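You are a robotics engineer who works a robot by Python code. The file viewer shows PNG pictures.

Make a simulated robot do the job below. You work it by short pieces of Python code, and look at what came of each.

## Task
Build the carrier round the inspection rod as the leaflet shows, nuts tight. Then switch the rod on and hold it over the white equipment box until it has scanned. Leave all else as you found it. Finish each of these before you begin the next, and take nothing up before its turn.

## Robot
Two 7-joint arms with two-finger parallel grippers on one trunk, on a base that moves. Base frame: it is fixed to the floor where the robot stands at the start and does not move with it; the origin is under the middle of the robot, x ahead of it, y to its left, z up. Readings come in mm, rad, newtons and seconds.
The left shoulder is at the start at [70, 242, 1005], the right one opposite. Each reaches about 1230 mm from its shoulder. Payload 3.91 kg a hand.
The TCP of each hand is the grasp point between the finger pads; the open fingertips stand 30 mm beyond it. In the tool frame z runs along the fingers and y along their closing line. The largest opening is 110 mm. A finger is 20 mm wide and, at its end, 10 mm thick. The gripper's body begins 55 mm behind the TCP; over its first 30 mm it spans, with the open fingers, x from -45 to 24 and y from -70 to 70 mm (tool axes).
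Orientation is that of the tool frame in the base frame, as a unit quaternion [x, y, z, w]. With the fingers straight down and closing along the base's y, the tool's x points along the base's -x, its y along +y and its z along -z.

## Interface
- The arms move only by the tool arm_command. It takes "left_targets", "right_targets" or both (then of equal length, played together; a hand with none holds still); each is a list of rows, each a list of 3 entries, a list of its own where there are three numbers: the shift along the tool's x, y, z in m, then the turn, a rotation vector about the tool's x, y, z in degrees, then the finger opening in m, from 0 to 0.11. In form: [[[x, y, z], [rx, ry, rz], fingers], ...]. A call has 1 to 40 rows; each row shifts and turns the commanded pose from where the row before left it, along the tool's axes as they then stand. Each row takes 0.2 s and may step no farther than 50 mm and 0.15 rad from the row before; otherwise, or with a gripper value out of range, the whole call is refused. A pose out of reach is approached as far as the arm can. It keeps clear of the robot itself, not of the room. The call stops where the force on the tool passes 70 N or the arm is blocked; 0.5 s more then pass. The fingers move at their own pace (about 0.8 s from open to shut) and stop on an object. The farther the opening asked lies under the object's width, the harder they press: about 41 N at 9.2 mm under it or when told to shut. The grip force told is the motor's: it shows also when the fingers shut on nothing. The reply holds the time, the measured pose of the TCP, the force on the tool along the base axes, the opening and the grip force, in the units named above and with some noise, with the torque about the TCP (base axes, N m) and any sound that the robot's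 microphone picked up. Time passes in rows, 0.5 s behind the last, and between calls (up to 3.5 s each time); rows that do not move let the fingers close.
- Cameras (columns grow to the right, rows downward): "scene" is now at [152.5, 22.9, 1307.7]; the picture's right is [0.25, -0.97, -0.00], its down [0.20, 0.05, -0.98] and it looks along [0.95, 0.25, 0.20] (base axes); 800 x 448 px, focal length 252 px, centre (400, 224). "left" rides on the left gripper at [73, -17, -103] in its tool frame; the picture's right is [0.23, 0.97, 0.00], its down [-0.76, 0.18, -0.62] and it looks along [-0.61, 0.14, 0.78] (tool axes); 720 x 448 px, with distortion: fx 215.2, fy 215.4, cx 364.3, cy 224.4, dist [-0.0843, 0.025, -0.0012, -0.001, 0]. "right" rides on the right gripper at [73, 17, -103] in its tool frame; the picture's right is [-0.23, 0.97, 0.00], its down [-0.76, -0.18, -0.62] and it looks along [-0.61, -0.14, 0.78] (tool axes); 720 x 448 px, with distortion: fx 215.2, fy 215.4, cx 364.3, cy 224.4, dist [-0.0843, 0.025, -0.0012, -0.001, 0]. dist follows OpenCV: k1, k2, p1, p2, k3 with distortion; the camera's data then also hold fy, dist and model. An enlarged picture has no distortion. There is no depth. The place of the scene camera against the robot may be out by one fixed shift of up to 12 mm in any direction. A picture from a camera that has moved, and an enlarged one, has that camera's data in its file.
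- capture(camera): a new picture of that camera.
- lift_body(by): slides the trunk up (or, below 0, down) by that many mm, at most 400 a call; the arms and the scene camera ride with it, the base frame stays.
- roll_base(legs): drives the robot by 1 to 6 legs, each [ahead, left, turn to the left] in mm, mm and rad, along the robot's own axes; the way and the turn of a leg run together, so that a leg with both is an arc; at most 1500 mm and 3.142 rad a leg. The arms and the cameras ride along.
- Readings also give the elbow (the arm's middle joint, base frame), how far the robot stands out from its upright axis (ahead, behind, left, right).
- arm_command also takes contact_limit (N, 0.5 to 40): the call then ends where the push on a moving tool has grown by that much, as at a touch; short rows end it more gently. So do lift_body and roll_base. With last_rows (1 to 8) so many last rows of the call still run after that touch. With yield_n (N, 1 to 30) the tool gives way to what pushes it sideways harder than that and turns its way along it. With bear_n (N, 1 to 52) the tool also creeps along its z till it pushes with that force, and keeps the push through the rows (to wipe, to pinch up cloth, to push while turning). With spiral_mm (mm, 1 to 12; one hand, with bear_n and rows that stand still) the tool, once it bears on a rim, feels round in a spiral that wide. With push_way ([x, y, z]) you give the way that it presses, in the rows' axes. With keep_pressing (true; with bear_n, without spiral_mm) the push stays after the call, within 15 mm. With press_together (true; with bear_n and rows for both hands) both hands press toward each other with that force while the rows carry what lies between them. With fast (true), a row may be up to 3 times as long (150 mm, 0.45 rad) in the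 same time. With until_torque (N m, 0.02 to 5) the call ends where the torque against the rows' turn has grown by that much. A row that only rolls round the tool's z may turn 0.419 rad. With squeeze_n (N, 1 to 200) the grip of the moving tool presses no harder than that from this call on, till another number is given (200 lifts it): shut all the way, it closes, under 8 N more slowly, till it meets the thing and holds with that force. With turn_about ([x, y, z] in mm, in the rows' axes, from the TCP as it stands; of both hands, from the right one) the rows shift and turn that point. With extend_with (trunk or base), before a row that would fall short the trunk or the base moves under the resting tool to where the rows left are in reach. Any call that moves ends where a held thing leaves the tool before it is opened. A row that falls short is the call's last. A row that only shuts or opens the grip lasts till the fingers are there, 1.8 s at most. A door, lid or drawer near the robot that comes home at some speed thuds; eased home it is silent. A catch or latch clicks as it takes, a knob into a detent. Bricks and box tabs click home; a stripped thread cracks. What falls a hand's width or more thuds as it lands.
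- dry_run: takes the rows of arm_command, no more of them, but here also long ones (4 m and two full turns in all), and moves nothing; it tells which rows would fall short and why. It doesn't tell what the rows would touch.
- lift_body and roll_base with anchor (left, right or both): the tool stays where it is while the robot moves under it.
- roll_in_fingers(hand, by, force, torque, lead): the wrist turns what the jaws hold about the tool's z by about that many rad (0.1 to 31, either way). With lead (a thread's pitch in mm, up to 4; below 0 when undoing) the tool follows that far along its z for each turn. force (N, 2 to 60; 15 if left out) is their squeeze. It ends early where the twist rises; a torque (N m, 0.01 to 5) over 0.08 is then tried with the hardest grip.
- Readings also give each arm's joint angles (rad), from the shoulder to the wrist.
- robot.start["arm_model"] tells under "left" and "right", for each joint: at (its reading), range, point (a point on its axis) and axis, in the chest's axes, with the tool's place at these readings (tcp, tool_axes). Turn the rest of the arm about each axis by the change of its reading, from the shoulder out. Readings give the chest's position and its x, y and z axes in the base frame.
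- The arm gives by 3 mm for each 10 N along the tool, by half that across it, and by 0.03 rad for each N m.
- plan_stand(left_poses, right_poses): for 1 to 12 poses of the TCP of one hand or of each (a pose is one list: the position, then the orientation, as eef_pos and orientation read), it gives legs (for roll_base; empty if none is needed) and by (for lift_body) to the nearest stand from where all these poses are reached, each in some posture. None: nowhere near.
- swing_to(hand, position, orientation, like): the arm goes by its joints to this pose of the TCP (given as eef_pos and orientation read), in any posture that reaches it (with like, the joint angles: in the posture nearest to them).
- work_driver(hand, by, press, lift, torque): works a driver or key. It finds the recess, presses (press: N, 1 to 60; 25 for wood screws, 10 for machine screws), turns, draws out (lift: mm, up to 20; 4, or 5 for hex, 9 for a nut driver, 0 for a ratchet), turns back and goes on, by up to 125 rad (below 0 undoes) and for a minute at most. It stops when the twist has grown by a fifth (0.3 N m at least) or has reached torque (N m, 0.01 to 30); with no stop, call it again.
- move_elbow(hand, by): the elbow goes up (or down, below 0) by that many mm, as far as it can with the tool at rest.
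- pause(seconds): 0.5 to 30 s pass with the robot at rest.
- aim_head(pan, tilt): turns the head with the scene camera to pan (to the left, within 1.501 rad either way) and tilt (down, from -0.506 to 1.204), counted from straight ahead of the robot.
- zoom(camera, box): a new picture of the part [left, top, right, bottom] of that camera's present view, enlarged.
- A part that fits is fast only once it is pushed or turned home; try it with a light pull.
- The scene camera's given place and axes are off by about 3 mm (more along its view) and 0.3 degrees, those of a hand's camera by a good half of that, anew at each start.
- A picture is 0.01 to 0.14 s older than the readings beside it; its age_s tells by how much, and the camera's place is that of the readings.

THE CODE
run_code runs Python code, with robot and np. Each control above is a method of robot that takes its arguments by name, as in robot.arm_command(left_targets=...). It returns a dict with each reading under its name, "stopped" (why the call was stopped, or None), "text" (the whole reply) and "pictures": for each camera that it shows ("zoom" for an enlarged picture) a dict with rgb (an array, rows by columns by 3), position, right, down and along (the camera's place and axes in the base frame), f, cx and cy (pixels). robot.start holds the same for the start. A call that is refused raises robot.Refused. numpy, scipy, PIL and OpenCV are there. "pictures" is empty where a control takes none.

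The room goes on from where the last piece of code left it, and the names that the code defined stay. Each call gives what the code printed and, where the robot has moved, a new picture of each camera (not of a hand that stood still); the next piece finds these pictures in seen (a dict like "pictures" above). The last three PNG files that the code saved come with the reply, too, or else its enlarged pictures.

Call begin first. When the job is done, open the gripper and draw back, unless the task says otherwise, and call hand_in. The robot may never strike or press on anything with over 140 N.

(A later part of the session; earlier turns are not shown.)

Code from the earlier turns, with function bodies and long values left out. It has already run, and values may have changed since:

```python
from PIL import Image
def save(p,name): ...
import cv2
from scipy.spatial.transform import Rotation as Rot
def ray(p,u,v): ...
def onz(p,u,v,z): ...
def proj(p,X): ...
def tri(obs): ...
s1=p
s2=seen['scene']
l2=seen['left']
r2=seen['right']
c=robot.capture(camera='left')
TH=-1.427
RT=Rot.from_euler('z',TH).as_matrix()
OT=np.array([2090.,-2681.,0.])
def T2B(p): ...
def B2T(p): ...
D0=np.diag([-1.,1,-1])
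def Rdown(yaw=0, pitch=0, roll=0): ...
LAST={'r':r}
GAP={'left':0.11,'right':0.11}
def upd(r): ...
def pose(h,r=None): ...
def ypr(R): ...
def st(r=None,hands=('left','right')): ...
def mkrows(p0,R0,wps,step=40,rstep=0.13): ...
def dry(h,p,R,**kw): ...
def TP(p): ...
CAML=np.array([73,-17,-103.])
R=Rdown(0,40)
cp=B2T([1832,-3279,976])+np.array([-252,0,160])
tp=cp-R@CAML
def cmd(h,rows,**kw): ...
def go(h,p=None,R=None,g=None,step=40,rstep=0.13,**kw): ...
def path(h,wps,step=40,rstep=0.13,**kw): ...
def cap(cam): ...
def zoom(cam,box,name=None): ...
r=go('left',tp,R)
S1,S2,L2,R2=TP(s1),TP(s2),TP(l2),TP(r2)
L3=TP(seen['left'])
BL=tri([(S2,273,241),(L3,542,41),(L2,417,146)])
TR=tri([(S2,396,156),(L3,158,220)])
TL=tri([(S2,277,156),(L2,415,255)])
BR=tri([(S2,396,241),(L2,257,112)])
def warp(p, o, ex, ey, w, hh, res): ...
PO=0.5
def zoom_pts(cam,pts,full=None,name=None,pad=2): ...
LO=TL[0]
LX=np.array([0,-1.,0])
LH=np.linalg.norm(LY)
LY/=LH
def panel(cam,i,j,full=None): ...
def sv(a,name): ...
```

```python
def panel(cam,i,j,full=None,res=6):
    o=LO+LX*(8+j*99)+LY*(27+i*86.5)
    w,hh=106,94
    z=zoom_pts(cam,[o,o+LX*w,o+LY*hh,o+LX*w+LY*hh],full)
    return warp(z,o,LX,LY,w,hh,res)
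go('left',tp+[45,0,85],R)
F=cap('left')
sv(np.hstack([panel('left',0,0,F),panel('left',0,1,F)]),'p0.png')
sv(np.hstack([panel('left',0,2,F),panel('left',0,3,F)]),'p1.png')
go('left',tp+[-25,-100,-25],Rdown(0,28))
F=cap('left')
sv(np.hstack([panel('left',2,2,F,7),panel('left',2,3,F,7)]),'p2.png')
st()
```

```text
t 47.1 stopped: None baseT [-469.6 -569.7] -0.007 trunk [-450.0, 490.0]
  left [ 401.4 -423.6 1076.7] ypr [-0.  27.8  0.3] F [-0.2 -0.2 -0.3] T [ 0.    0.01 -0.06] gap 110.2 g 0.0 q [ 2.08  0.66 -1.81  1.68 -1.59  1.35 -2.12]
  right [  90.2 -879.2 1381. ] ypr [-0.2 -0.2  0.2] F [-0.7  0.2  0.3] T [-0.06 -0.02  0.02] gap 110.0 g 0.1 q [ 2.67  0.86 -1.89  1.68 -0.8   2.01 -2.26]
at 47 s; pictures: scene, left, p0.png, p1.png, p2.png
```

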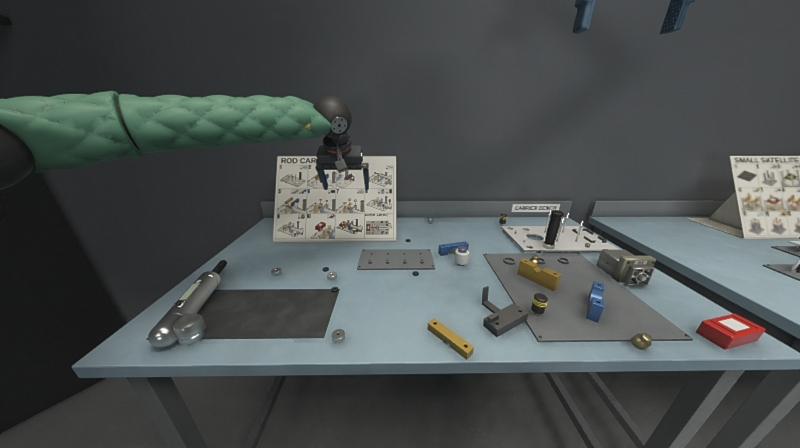

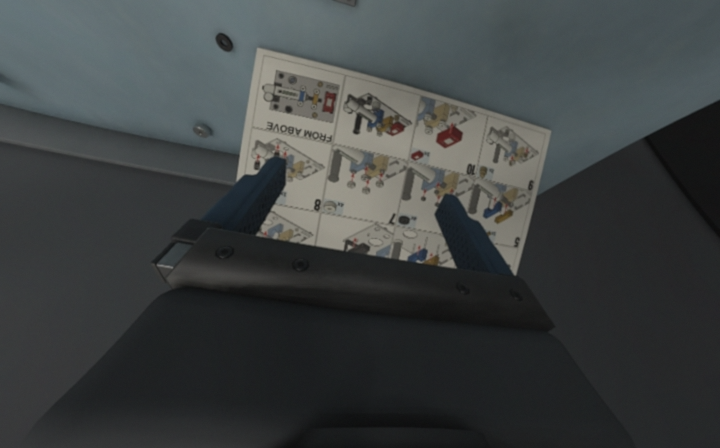

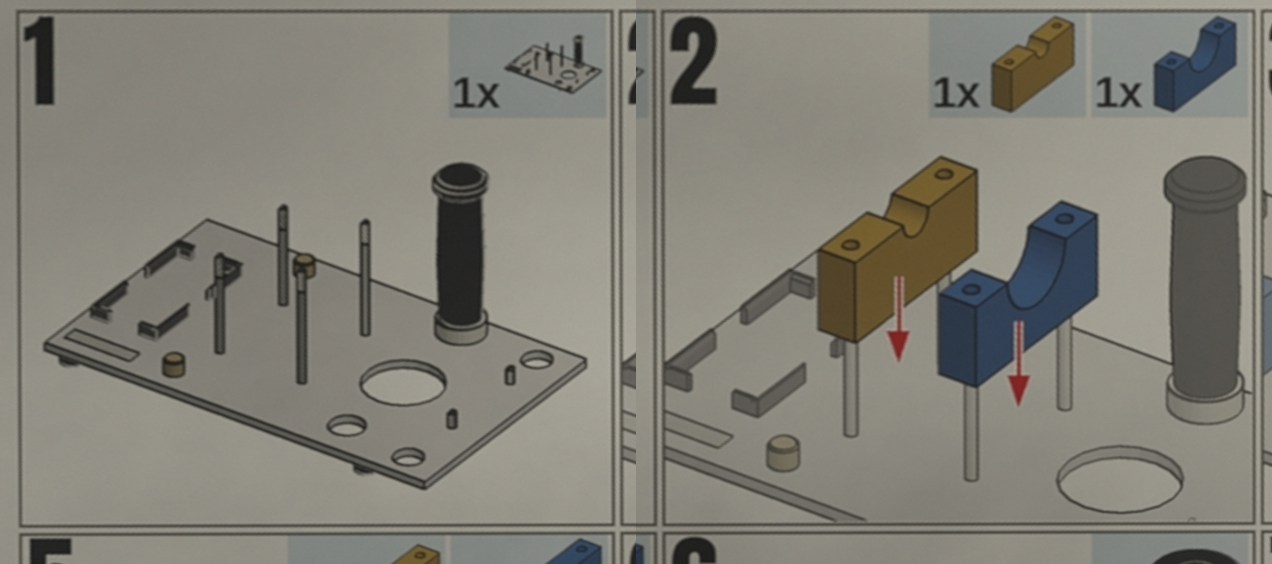

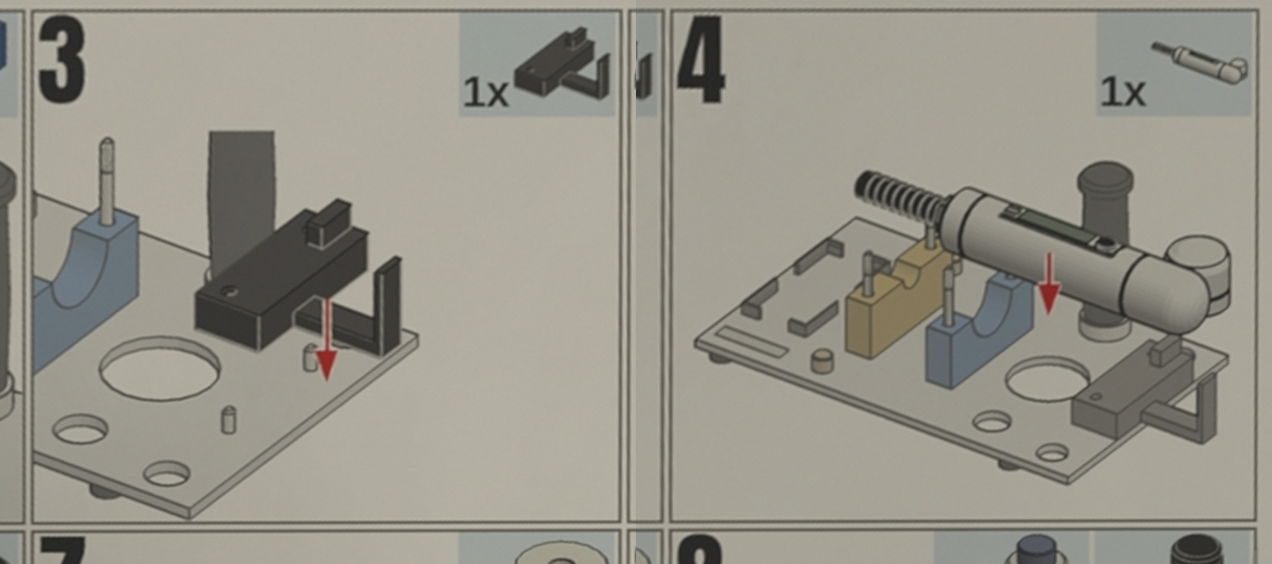

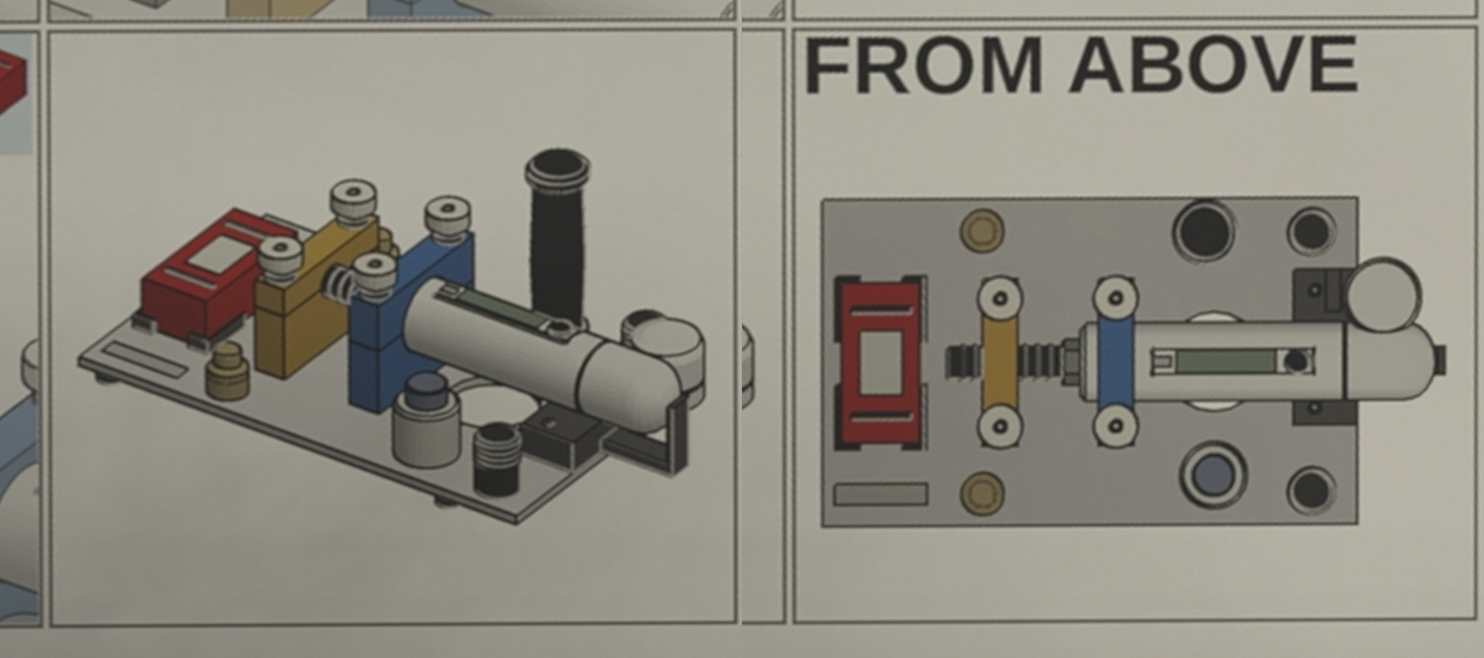

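```python
go('left',[150,-300,1100],Rdown(0,0))
go('right',[120,-900,1150],Rdown(0,0))
st()
r=upd(robot.lift_body(by=250)); st()
go('left',[120,-300,1130],Rdown(0,0))
go('right',[200,-950,1130],Rdown(0,0))
st(); print(LAST['r']['text'])
r=upd(robot.aim_head(pan=0,tilt=0.75))
```

```text
t 52.2 stopped: None baseT [-469.6 -569.8] -0.007 trunk [-450.0, 490.0]
  left [ 149.8 -298.7 1099. ] ypr [-0.   0.1 -0.3] F [0.1 0.3 0.9] T [-0.01 -0.05 -0.01] gap 110.2 g 0.0 q [ 2.22  1.   -1.76  2.03 -1.11  1.73 -2.1 ]
  right [ 117.2 -898.7 1151.5] ypr [-0.4 -0.2  0.2] F [ 0.2  0.3 -0.3] T [ 0.01 -0.02 -0.01] gap 110.0 g 0.0 q [ 2.5   1.05 -1.99  2.01 -1.01  1.75 -2.22]
t 55.8 stopped: None baseT [-469.6 -569.8] -0.007 trunk [-700.0, 240.0]
  left [ 151.7 -299.2 1349.5] ypr [-0.   0.1 -0.3] F [ 0.   0.1 -1.3] T [ 0.01 -0.    0.01] gap 110.2 g 0.0 q [ 2.23  1.   -1.77  2.03 -1.1   1.73 -2.11]
  right [ 118.9 -898.2 1400.8] ypr [-0.4 -0.1  0.1] F [ 0.2 -0.3  0.3] T [ 0.    0.   -0.01] gap 110.0 g 0.0 q [ 2.51  1.05 -2.    2.01 -1.    1.75 -2.22]
t 59.6 stopped: None baseT [-469.6 -569.8] -0.007 trunk [-700.0, 240.0]
  left [ 118.2 -300.8 1131.2] ypr [-0.1  0.2 -0.2] F [-0.2  0.   0.6] T [-0.03  0.   -0.01] gap 110.2 g 0.1 q [ 2.    1.09 -1.91  2.26 -1.4   1.48 -2.01]
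  right [ 195.9 -949.6 1129.2] ypr [0.2 0.  0.2] F [1.  0.9 0.1] T [-0.01 -0.01 -0.02] gap 110.0 g 0.1 q [ 2.19  1.12 -2.18  2.04 -1.36  1.41 -2.33]
time: 59.6
left_eef_pos: [1809.2, -2841.1, 1131.2]
left_orientation: [0.655, 0.755, -0.002, 0.0]
left_ft_force: [0.0, 0.2, 0.6]
left_wrist_torque: [0.0, 0.03, -0.01]
left_finger_gap: 110.2
left_grasp_force: 0.1
left_joint angles: [2.005, 1.089, -1.913, 2.255, -1.398, 1.478, -2.012]
left_elbow: [2205.1, -2526.5, 1364.2]
right_eef_pos: [1178.3, -3011.0, 1129.2]
right_orientation: [0.653, 0.757, 0.001, 0.001]
right_ft_force: [1.0, -0.9, 0.1]
right_wrist_torque: [-0.01, 0.01, -0.02]
right_finger_gap: 110.0
right_grasp_force: 0.1
right_joint angles: [2.192, 1.117, -2.182, 2.039, -1.363, 1.414, -2.327]
right_elbow: [792.0, -2690.4, 1393.7]
right joints allow a turn about the tool's z of: [5.411, -0.698]
trunk travel left (down, up): [-700.0, 240.0]
robot x, y, heading: [1458.8, -2297.9, -1.434]
stands out: [731.0, 270.0, 792.0, 811.0]
chest position: [1459.9, -2304.9, 1255.3]
chest axes: [[0.1385, -0.9903, -0.0077], [0.9904, 0.1385, 0.0004], [0.0007, -0.0076, 1.0]]
head pan, tilt: [0.0, 0.4]
at 61 s; pictures: scene, right, left
```

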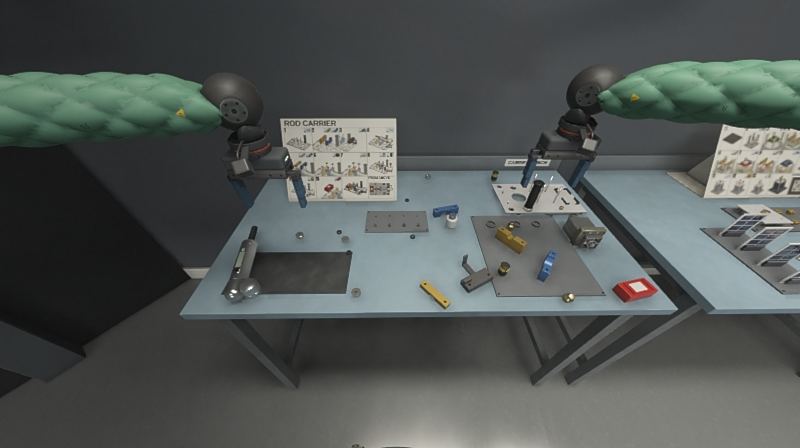

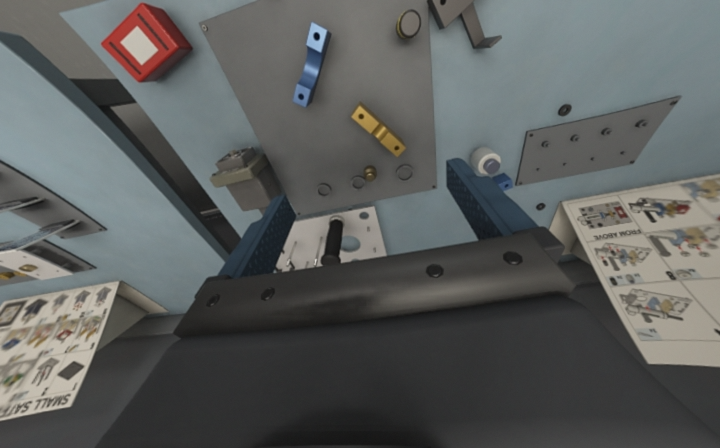

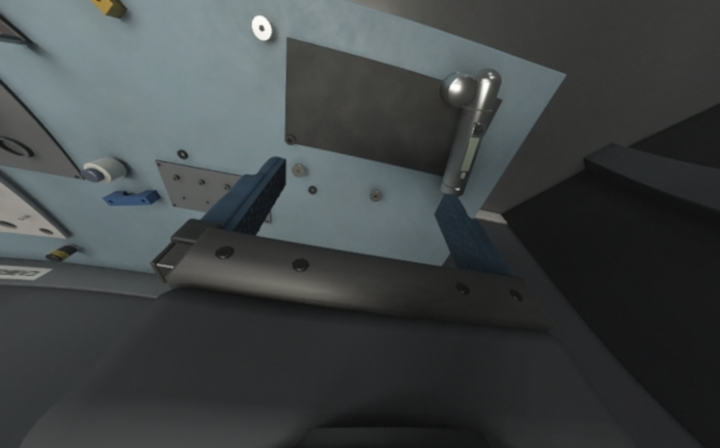

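```python
S4,L4,R4=TP(seen['scene']),TP(seen['left']),TP(seen['right'])
print('corner',tri([(S4,180,314),(L4,565,74),(S2,72,366)]))
print('mat',tri([(S4,347,293),(L4,287,38),(S2,324,337),(R2,553,23)]))
print('plate',tri([(S4,471,216.5),(R4,437,189),(S2,484,253.5),(R2,395,184)]))
from PIL import ImageDraw
def ortho(p,x0,x1,y0,y1,z,res,grid=50,name=None):
    # top = +x (far), left = +y
    im=warp(p,[x1,y1,z],[0,-1,0],[-1,0,0],y1-y0,x1-x0,res)
    I=Image.fromarray(im); d=ImageDraw.Draw(I,'RGBA')
    if grid:
        for x in np.arange(np.ceil(x0/grid)*grid,x1+1e-6,grid):
            v=(x1-x)*res; d.line([(0,v),(I.width,v)],fill=(255,0,255,70)); d.text((2,v+1),'%g'%x,fill=(255,255,0,255))
        for y in np.arange(np.ceil(y0/grid)*grid,y1+1e-6,grid):
            u=(y1-y)*res; d.line([(u,0),(u,I.height)],fill=(255,0,255,70)); d.text((u+2,2),'%g'%y,fill=(255,255,0,255))
    if name: I.save(name)
    return np.array(I)
def zortho(cam,x0,x1,y0,y1,z,res,grid=50,name=None,full=None):
    zp=zoom_pts(cam,[[x,y,z] for x in (x0,x1) for y in (y0,y1)],full)
    return ortho(zp,x0,x1,y0,y1,z,res,grid,name),zp
_=zortho('scene',-30,760,-1350,-650,853,1.4,50,'p0.png',S4)
_=zortho('scene',-30,760,-700,30,853,1.4,50,'p1.png',S4)
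```

```text
corner (array([-11.697, -20.809, 859.444]), [3.25, 2.3, 1.0])
mat (array([  46.254, -428.623,  856.595]), [1.62, 2.19, 1.6, 2.68])
plate (array([ 368.77 , -835.965,  848.605]), [2.8, 0.64, 3.22, 3.45])
at 61 s; pictures: p0.png, p1.png
```

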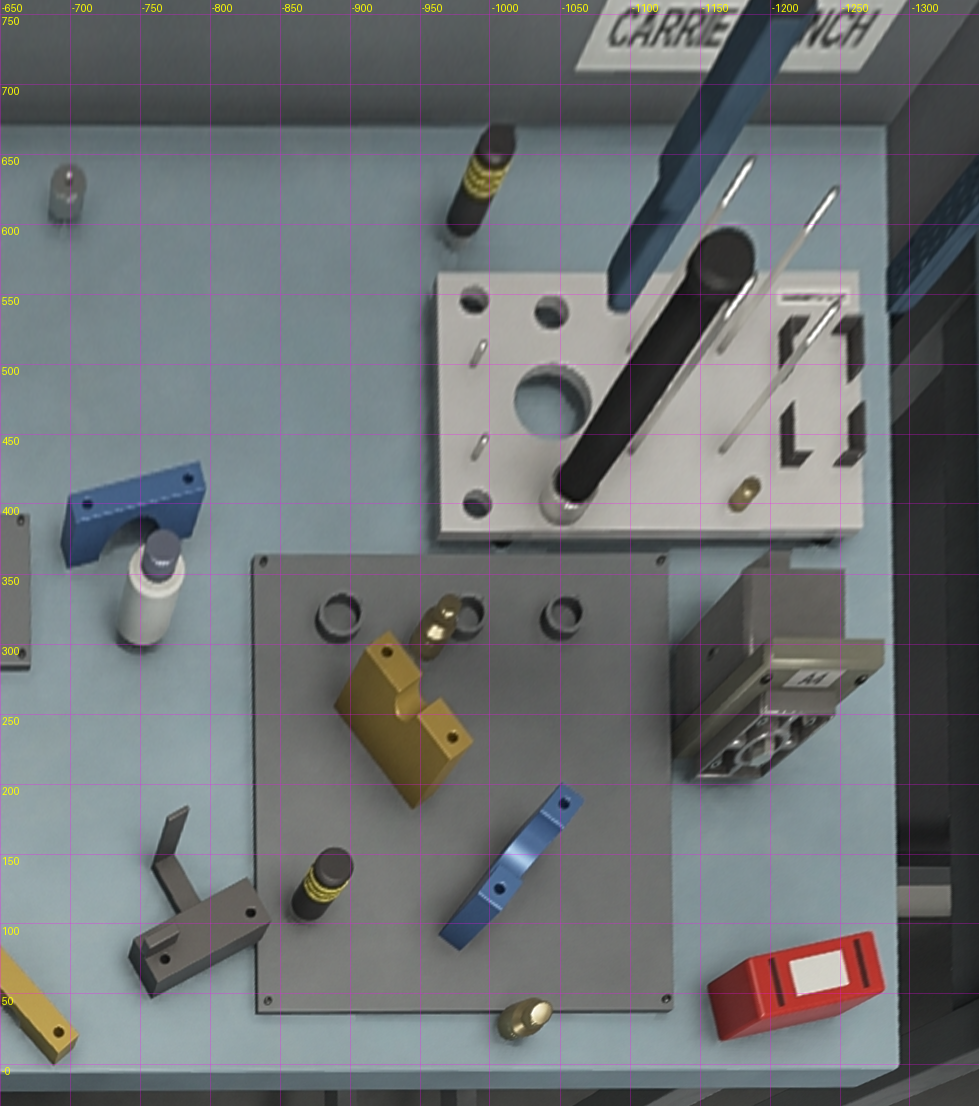

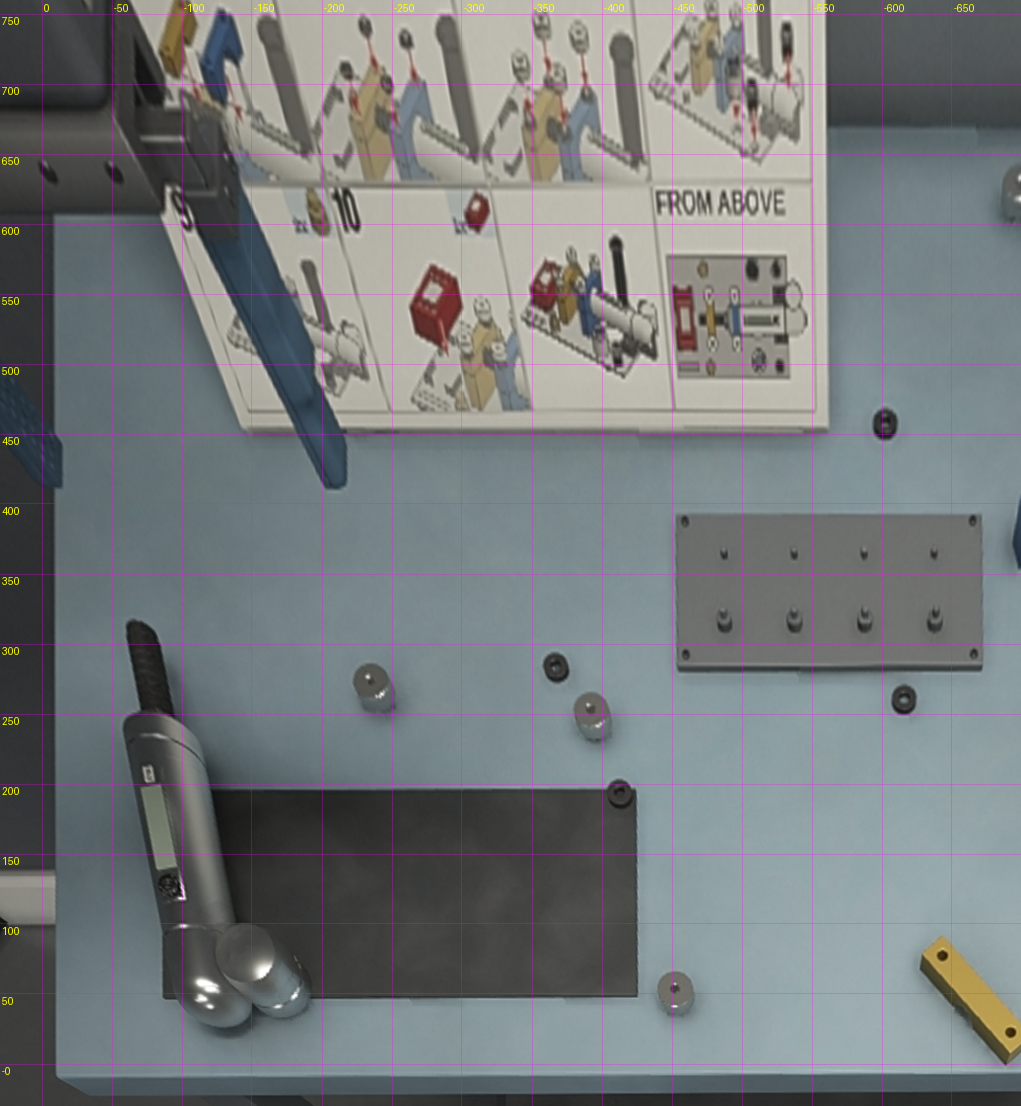

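```python
r=upd(robot.roll_base(legs=[[65,-180,0.007]])); st()
r=go('right',[470,-1090,1080],Rdown(0,-8)); st()
r=upd(robot.aim_head(pan=-0.4,tilt=0.75))
F=cap('right')
_,zp=zortho('right',340,600,-1290,-940,868,3.2,20,'p0.png',F)
save(zp,'p1.png')
```

```text
t 63.0 stopped: None baseT [-407.  -750.3] 0.005 trunk [-701.0, 239.0]
  left [ 182.9 -478.5 1130.8] ypr [ 0.4  0.2 -0. ] F [0.1 0.2 0.3] T [0.02 0.01 0.  ] gap 110.2 g 0.0 q [ 2.    1.09 -1.91  2.25 -1.4   1.48 -2.01]
  right [  268.  -1127.6  1128.5] ypr [ 0.5  0.2 -0. ] F [ 0.1 -0.4  0.9] T [ 0.05 -0.03 -0.02] gap 110.0 g 0.0 q [ 2.19  1.12 -2.18  2.04 -1.36  1.41 -2.33]
t 65.4 stopped: None baseT [-407.1 -749.9] 0.005 trunk [-701.0, 239.0]
  left [ 182.7 -474.5 1130.5] ypr [ 0.4  0.1 -0.2] F [-0.  -0.1  0.3] T [ 0.02 -0.02 -0.03] gap 110.2 g 0.0 q [ 2.    1.09 -1.91  2.26 -1.4   1.48 -2.01]
  right [  467.9 -1088.4  1080.1] ypr [ 0.3 -7.8 -0.1] F [ 0.4  0.2 -0.4] T [-0.01  0.03 -0.06] gap 110.0 g 0.0 q [ 1.94  0.75 -2.12  1.46 -1.19  1.43 -2.56]
at 67 s; pictures: scene, right, left, p0.png, p1.png
```

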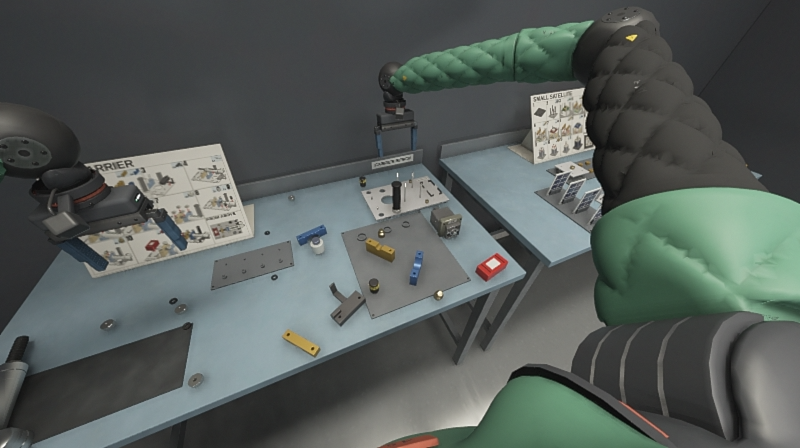

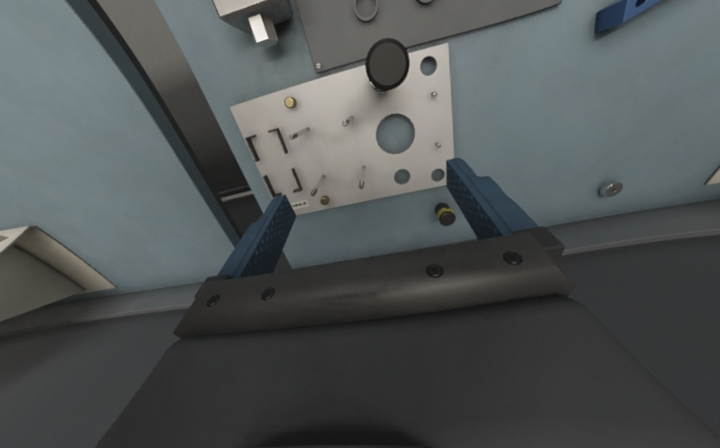

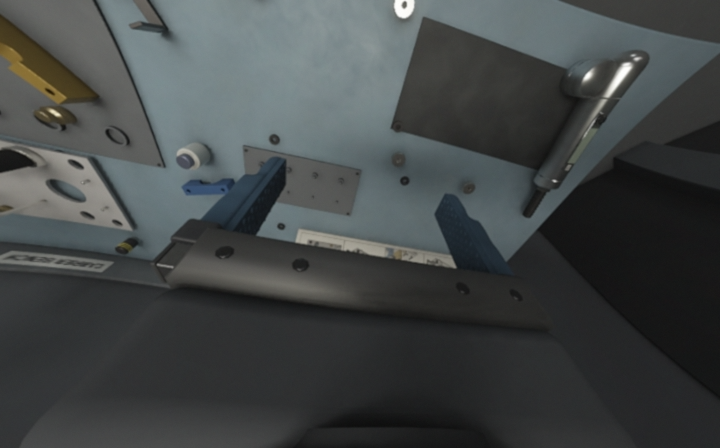

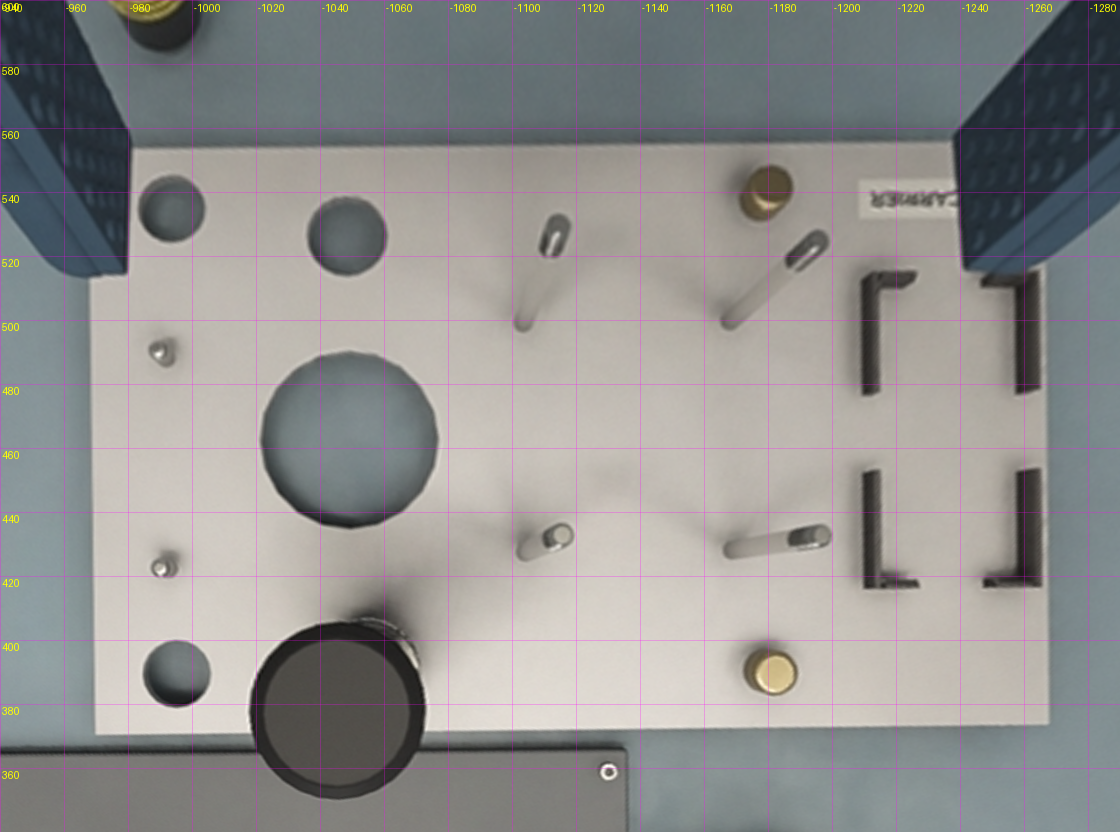

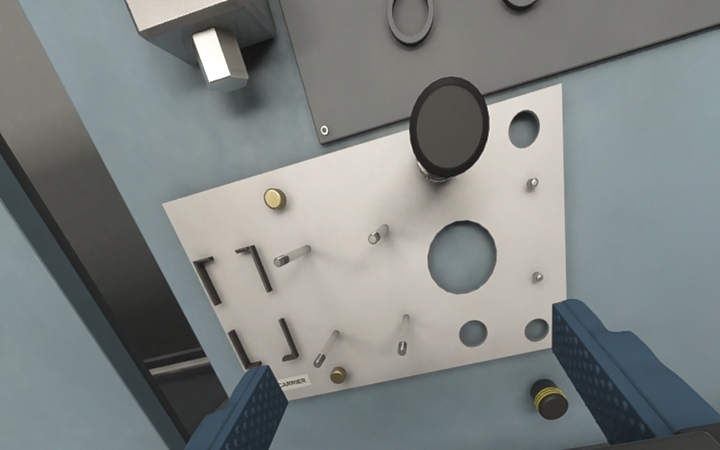

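```python
import time
from scipy.optimize import least_squares
from scipy import ndimage as ndi
CAL={'left':np.zeros(6),'right':np.zeros(6),'scene':np.zeros(6)}
def corr(p,c):
    q=dict(p); M=np.stack([p['right'],p['down'],p['along']],1)
    q['position']=np.array(p['position'])+M@c[:3]
    M2=M@Rot.from_rotvec(c[3:6]).as_matrix()
    q['right'],q['down'],q['along']=M2.T
    return q
def sample(p,X):
    uv=proj(p,X.reshape(-1,3)).reshape(-1,2)
    g=p['rgb'].astype(float)
    out=np.stack([ndi.map_coordinates(g[...,k],[uv[:,1]-PO,uv[:,0]-PO],order=1,mode='nearest') for k in range(3)],-1)
    return out.reshape(X.shape[:-1]+(3,))
def fitcircle(p,c,rad,sign=1,win=4,n=72,iters=3,w=(1/3,1/3,1/3),fixr=False,angs=None):
    # edge where brightness rises outward (sign=1) or falls (sign=-1); sign=0: any colour edge
    c=np.array(c,float); r0=rad
    for it in range(iters):
        a=np.linspace(0,2*np.pi,n,endpoint=False) if angs is None else np.radians(angs)
        rr=np.arange(max(0.2,r0-win),r0+win,0.05)
        X=c+np.stack([np.cos(a)[:,None]*rr,np.sin(a)[:,None]*rr,0*a[:,None]*rr],-1)
        S=sample(p,X)
        if sign==0: G=np.linalg.norm(ndi.gaussian_filter1d(S,5,axis=1,order=1),axis=2)
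        else: G=sign*ndi.gaussian_filter1d(S@np.array(w),5,axis=1,order=1)
        k=G.argmax(1); pts=X[np.arange(len(a)),k,:2]
        f=lambda x: np.linalg.norm(pts-x[:2],axis=1)-(rad if fixr else x[2])
        s=least_squares(f,[c[0],c[1],r0],loss='cauchy',f_scale=0.15)
        c[:2]=s.x[:2]; r0=rad if fixr else s.x[2]; win=max(1.0,win*0.5)
    res=np.abs(f(s.x))
    return c,r0,float(np.mean(res<0.25))
ZP=868
HOLES={'big':([462.5,-1049,ZP],27.5),'a':([534.5,-993.5,ZP],10.3),'b':([526,-1048.5,ZP],12.4),'c':([389.5,-995,ZP],10.3)}
VIEWS=[]
def visible(full,X,cam):
    uv=proj(full,X)
    return 10<uv[0]<710 and 10<uv[1]<235
def calview(cam,feats):
    F=cap(cam); out={}
    for k,(c,rad) in feats.items():
        c=np.array(c,float)
        if not visible(F,c,cam): continue
        m=rad+8
        z=zoom_pts(cam,[c+[i*m,j*m,0] for i in (-1,1) for j in (-1,1)],F)
        cc,rr,q=fitcircle(z,c,rad,win=6,iters=4)
        out[k]=(z,cc,rr,q); print('  ',k,cc[:2].round(2),round(rr,2),round(q,2),end=';')
    print(); VIEWS.append((cam,F,out))
t0=time.time()
def lookpose(cam,target,yaw,dist,pitch=-8,off=18):
    # camera 'dist' from target, target 'off' deg above the picture's middle
    R=Rdown(yaw,pitch); sg=1 if cam=='right' else -1
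    al=np.array([-0.61,-0.14*sg,0.78]); dn=np.array([-0.76,-0.18*sg,-0.62])
    d=R@(al*np.cos(np.radians(off))-dn*np.sin(np.radians(off))); d/=np.linalg.norm(d)
    return np.array(target)-d*dist-R@np.array([73,17*sg,-103.]),R
calview('right',HOLES)
for yaw,dist,pitch,off in [(-45,330,-8,20),(-90,300,0,28),(-135,330,-8,20),(-180,300,0,28)]:
    p,R=lookpose('right',[465,-1025,868],yaw,dist,pitch,off)
    go('right',p,R); st(hands=['right']); calview('right',HOLES)
print(time.time()-t0)
```

```text
   big [  462.68 -1049.01] 27.77 0.99;   a [ 534.76 -993.54] 10.6 1.0;   b [  526.24 -1048.44] 12.56 1.0;   c [ 389.5  -995.14] 10.63 1.0;
t 69.1 stopped: None baseT [-407.2 -749.9] 0.005 trunk [-701.0, 239.0]
  right [  468.3 -1018.8  1079.8] ypr [-45.1  -8.3  -0.1] F [-0.7  0.2  0.2] T [-0.01 -0.02  0.03] gap 110.0 g 0.1 q [ 1.98  0.69 -2.17  1.5  -1.08  1.29 -1.73]
   big [  462.07 -1050.47] 27.8 0.99;   a [ 534.32 -995.06] 10.6 1.0;   b [  525.91 -1049.98] 12.6 1.0;   c [ 388.93 -996.39] 10.66 1.0;
t 71.0 stopped: None baseT [-407.2 -749.9] 0.005 trunk [-701.0, 239.0]
  right [  460.1 -1042.6  1060.4] ypr [-90.1  -0.2  -0.1] F [-0.3 -0.2  0. ] T [ 0.02 -0.    0.02] gap 110.0 g 0.1 q [ 1.99  0.73 -2.19  1.58 -1.25  1.24 -0.86]
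   big [  462.71 -1049.46] 27.69 0.97;   a [ 534.54 -994.34] 10.54 1.0;   b [  526.14 -1048.9 ] 12.52 1.0;   c [ 390.11 -995.65] 10.62 1.0;
t 72.8 stopped: None baseT [-407.2 -749.9] 0.005 trunk [-701.0, 239.0]
  right [  469.3 -1028.1  1080.1] ypr [-134.8   -8.     0.1] F [0.3 0.7 1. ] T [-0.03  0.01 -0.02] gap 110.0 g 0.0 q [ 1.98  0.76 -2.15  1.61 -1.27  1.14 -0.07]
   big [  460.99 -1050.36] 27.87 0.99;   a [ 533.18 -994.97] 10.57 1.0;   b [  524.68 -1049.78] 12.61 1.0;   c [ 388.   -996.31] 10.66 1.0;
t 74.6 stopped: None baseT [-407.2 -749.9] 0.005 trunk [-701.0, 239.0]
  right [  447.7 -1019.9  1058.3] ypr [179.7  -0.2   0. ] F [ 0.4  0.5 -0.1] T [ 0.    0.01 -0.03] gap 110.0 g 0.0 q [ 1.99  0.71 -2.2   1.62 -1.26  1.22  0.77]
   big [  460.99 -1050.95] 27.83 1.0;   a [ 533.06 -995.64] 10.55 1.0;   b [  524.57 -1050.32] 12.38 0.86;   c [ 388.04 -997.  ] 10.65 1.0;
41.687992811203
at 75 s; pictures: scene, right, 087_zoom.png, 088_zoom.png, 089_zoom.png
```

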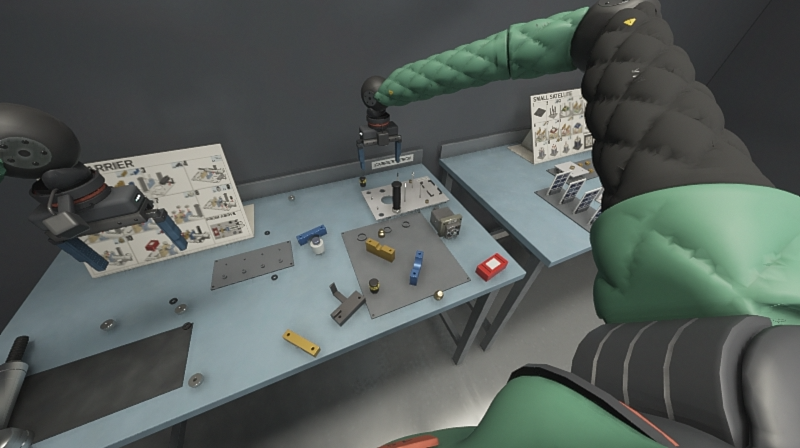

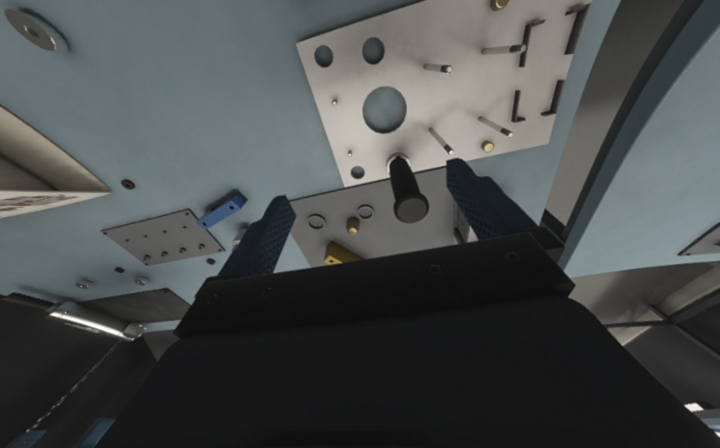

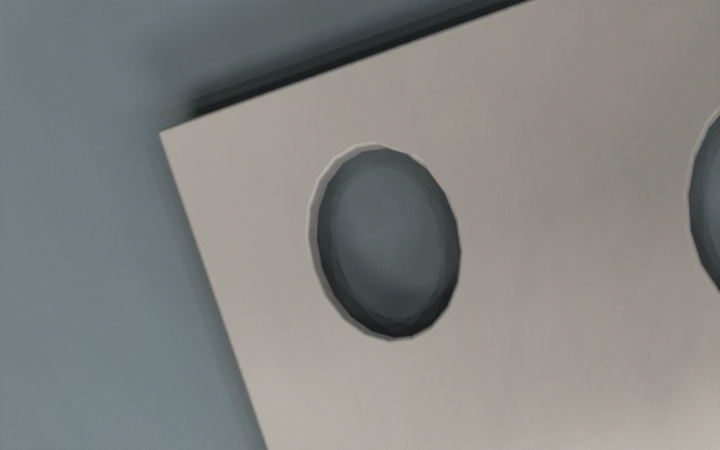

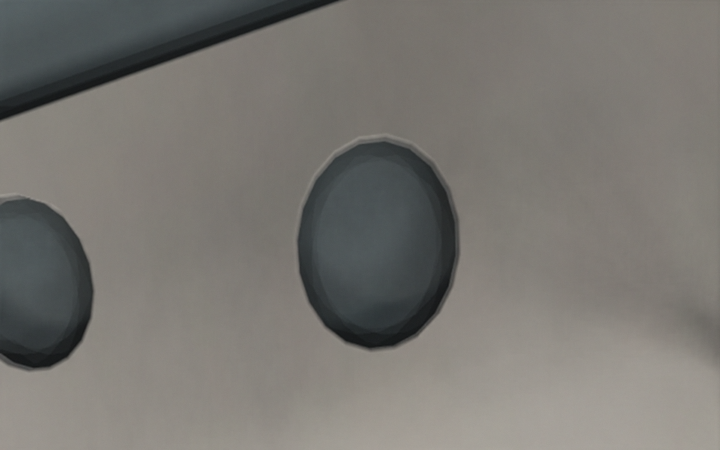

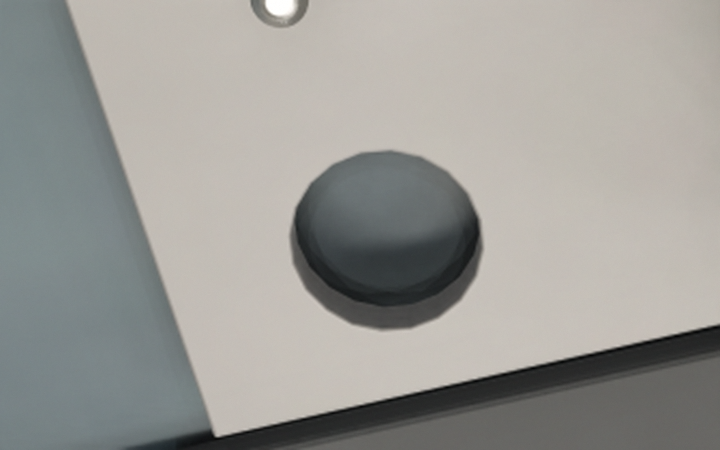

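```python
t0=time.time()
P=[];C=[]
for i in range(8):
    r=upd(robot.pause(seconds=0.5)); p,R=pose('right'); F=cap('right')
    M=np.stack([F['right'],F['down'],F['along']],1)
    cc,rr,q=fitcircle(F,[461,-1051,868],27.8,win=4)
    print(p.round(2),ypr(R).round(2),F['position'].round(2),(R.T@(F['position']-p)).round(2),F['along'].round(4),cc.round(2),proj(F,cc).round(2),time.time()-t0)
print(R.T@M)
print(r['right_orientation'], r['right_joint angles'])
```

```text
[  447.66 -1019.98  1058.6 ] [179.79  -0.16   0.01] [  519.05 -1038.4   1163.1 ] [  71.76   18.18 -104.29] [-0.605  0.144 -0.783] [  461.11 -1051.1    868.  ] [384.65 111.36] 2.2377140522003174
[  447.56 -1019.96  1058.6 ] [179.87  -0.16   0.01] [  519.56 -1038.37  1162.4 ] [  72.34   18.27 -103.59] [-0.605  0.142 -0.784] [  462.18 -1051.12   868.  ] [384.65 111.26] 4.524242877960205
[  447.66 -1019.98  1058.6 ] [179.87  -0.16   0.01] [  519.66 -1038.39  1162.4 ] [  72.34   18.27 -103.59] [-0.605  0.142 -0.784] [  462.18 -1051.08   868.  ] [384.64 111.35] 6.849976539611816
[  447.66 -1019.98  1058.6 ] [179.87  -0.16   0.01] [  519.65 -1038.48  1162.4 ] [  72.32   18.37 -103.59] [-0.605  0.142 -0.784] [  462.21 -1051.19   868.  ] [384.62 111.31] 9.113705396652222
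[  447.66 -1019.98  1058.6 ] [179.87  -0.16   0.01] [  519.65 -1038.48  1162.4 ] [  72.32   18.37 -103.59] [-0.605  0.142 -0.784] [  462.2  -1051.19   868.  ] [384.62 111.32] 11.219481229782104
[  447.66 -1019.98  1058.6 ] [179.87  -0.16   0.01] [  519.66 -1038.39  1162.4 ] [  72.34   18.27 -103.59] [-0.605  0.142 -0.784] [  462.2  -1051.09   868.  ] [384.62 111.34] 13.503201007843018
[  447.66 -1019.98  1058.6 ] [179.87  -0.16   0.01] [  519.66 -1038.39  1162.4 ] [  72.34   18.27 -103.59] [-0.605  0.142 -0.784] [  462.21 -1051.09   868.  ] [384.62 111.32] 15.7531418800354
[  447.66 -1019.98  1058.6 ] [179.87  -0.16   0.01] [  519.66 -1038.39  1162.4 ] [  72.34   18.27 -103.59] [-0.605  0.142 -0.784] [  462.2  -1051.11   868.  ] [384.64 111.33] 17.83601975440979
[[-0.227 -0.761 -0.607]
 [ 0.974 -0.178 -0.141]
 [-0.    -0.623  0.782]]
[0.755, -0.655, 0.001, 0.001] [1.993, 0.714, -2.196, 1.621, -1.262, 1.225, 0.763]
at 79 s; pictures: scene
```

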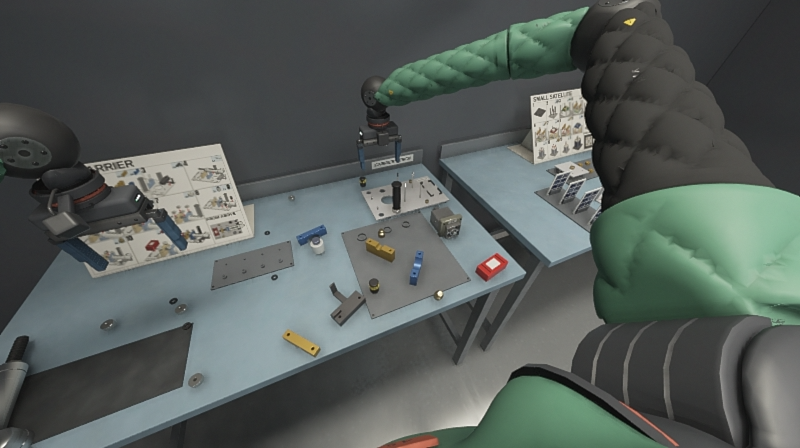

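```python
def rel(F,h):
    p,R=pose(h); M=np.stack([F['right'],F['down'],F['along']],1)
    return R.T@(F['position']-p), R.T@M
M0=rel(F,'right')[1]
for yaw in (-150,-120,-90):
    p,R=lookpose('right',[465,-1025,868],yaw,300,0,28)
    r=go('right',p,R)
    for i in range(4):
        if i==0: F=TP(r['pictures']['right']) if 'right' in r['pictures'] else cap('right')
        else:
            r=upd(robot.pause(seconds=0.5)); F=cap('right')
        p,R=pose('right'); t,M=rel(F,'right')
        cc,rr,q=fitcircle(F,[461,-1051,868],27.8,win=4)
        print(p.round(2),ypr(R).round(2),'rel',t.round(2),np.degrees(Rot.from_matrix(M0.T@M).as_rotvec()).round(2),cc[:2].round(2),proj(F,cc).round(2),F['age_s'])
```

```text
[  447.38 -1030.24  1059.4 ] [-149.68    0.1     0.05] rel [  70.24   16.34 -104.11] [-0.07  0.02  0.07] [  460.79 -1050.27] [381.77 120.07] 0.027
[  447.41 -1030.05  1059.4 ] [-149.83    0.1     0.05] rel [  70.15   16.16 -104.21] [-0.04  0.03  0.04] [  460.78 -1050.13] [381.89 120.08] 0.035
[  447.31 -1030.03  1059.1 ] [-149.83    0.1     0.05] rel [  70.22   16.23 -104.21] [-0.05  0.02  0.05] [  460.85 -1050.19] [381.98 120.06] 0.043
[  447.31 -1030.03  1059.1 ] [-149.83    0.1     0.05] rel [  70.22   16.23 -104.21] [-0.05  0.02  0.05] [  460.84 -1050.21] [381.99 120.07] 0.017
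[  451.24 -1037.77  1060.2 ] [-120.03    0.04   -0.23] rel [  69.74   16.91 -104.82] [-0.11 -0.02  0.12] [  461.54 -1052.8 ] [377.56 127.93] 0.03
[  451.23 -1037.87  1059.8 ] [-120.14    0.04   -0.22] rel [  69.77   16.77 -104.82] [-0.11 -0.01  0.12] [  461.59 -1052.69] [377.6  127.84] 0.038
[  451.13 -1037.86  1059.8 ] [-120.39    0.16   -0.2 ] rel [  69.68   16.61 -104.95] [-0.01  0.09 -0.09] [  461.58 -1052.7 ] [377.64 127.81] 0.045
[  451.13 -1037.86  1059.8 ] [-120.39    0.16   -0.2 ] rel [  69.68   16.61 -104.95] [-0.01  0.09 -0.09] [  461.6  -1052.69] [377.65 127.8 ] 0.019
[  458.12 -1044.02  1061.  ] [-89.52  -0.11   0.01] rel [  71.35   17.   -102.96] [ 0.03 -0.14  0.15] [  462.6  -1050.18] [368.52 131.39] 0.032
[  458.22 -1044.04  1061.  ] [-89.63  -0.11   0.01] rel [  71.27   16.94 -103.06] [ 0.02 -0.1   0.11] [  462.66 -1050.23] [368.47 131.31] 0.039
[  458.13 -1043.93  1061.1 ] [-89.63  -0.11   0.01] rel [  71.27   16.94 -102.96] [ 0.02 -0.1   0.12] [  462.63 -1050.21] [368.51 131.37] 0.013
[  458.13 -1043.93  1061.1 ] [-89.63  -0.11   0.01] rel [  71.27   16.94 -103.06] [ 0.02 -0.1   0.12] [  462.6  -1050.25] [368.5  131.39] 0.021
at 87 s; pictures: scene, right
```

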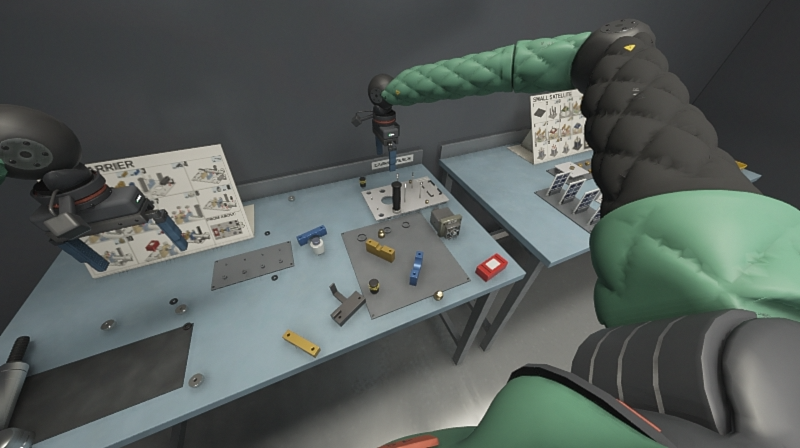

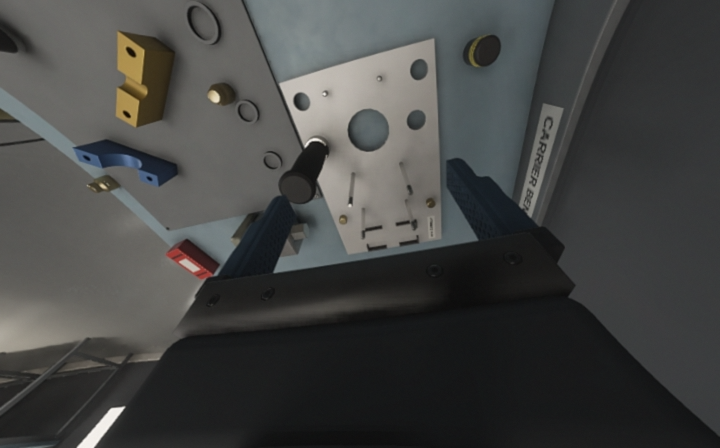

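```python
def nomM(sg):
    M=np.array([[-0.227*sg,-0.761,-0.607],[0.974,-0.178*sg,-0.141*sg],[0,-0.623,0.782]])
    U,_,Vt=np.linalg.svd(M); return U@Vt
MOUNT={'right':[np.array([71.5,17.3,-103.8]),nomM(1)],'left':[np.array([73,-17,-103.]),nomM(-1)]}
def remount(q,mount=None):
    if q.get('cam') in MOUNT:
        t,M=mount or MOUNT[q['cam']]; p,R=q['tool']
        q=dict(q); q['position']=p+R@t; q['right'],q['down'],q['along']=(R@M).T
    return q
def attach(p,cam):
    q=TP(p); q['cam']=cam
    q['given']=(q['position'].copy(),np.stack([q['right'],q['down'],q['along']],1))
    if cam in MOUNT: q['tool']=pose(cam)
    return remount(q)
def cap(cam): return attach(robot.capture(camera=cam)['pictures'][cam],cam)
def zoom(cam,box,name=None):
    p=robot.zoom(camera=cam,box=[float(x) for x in box])['pictures']['zoom']
    if name: save(p,name)
    return attach(p,cam)
def fullcam(cam):
    # present view's geometry without taking a picture
    if cam=='scene': return cap(cam)
    q={'cam':cam,'tool':pose(cam),'f':215.2,'fy':215.4,'cx':364.3,'cy':224.4,'dist':np.array([-0.0843,0.025,-0.0012,-0.001,0]),'rgb':np.zeros((448,720,3),np.uint8)}
    return remount(q)
def zoom_pts(cam,pts,full=None,name=None,pad=2):
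    full=full or fullcam(cam)
    uv=proj(full,pts).reshape(-1,2); H,W=full['rgb'].shape[:2]
    l,t=uv.min(0)-pad; rr,b=uv.max(0)+pad
    l=max(l,0);t=max(t,0);rr=min(rr,W);b=min(b,H)
    return zoom(cam,[l,t,rr,b],name)
def settle(s=0.5): return upd(robot.pause(seconds=s))
F=cap('right')
z=zoom_pts('right',[[462+i*35,-1050+j*35,868] for i in (-1,1) for j in (-1,1)])
for PO in (0,0.5):
    print(PO,fitcircle(F,[461,-1051,868],27.8,win=4),fitcircle(z,[461,-1051,868],27.8,win=4))
PO=0.5
print(F['f'],F['fy'],F['cx'],F['cy'],F['dist'].tolist())
```

```text
0 (array([  462.646, -1049.534,   868.   ]), np.float64(27.47326944276465), 0.8472222222222222) (array([  463.056, -1050.193,   868.   ]), np.float64(27.761146106396872), 0.9861111111111112)
0.5 (array([  463.15 , -1050.319,   868.   ]), np.float64(27.517734510064113), 0.8333333333333334) (array([  463.134, -1050.314,   868.   ]), np.float64(27.77161986899067), 0.9722222222222222)
215.2 215.4 364.3 224.4 [-0.0843, 0.025, -0.0012, -0.001, 0.0]
at 87 s; pictures: 134_zoom.png
```

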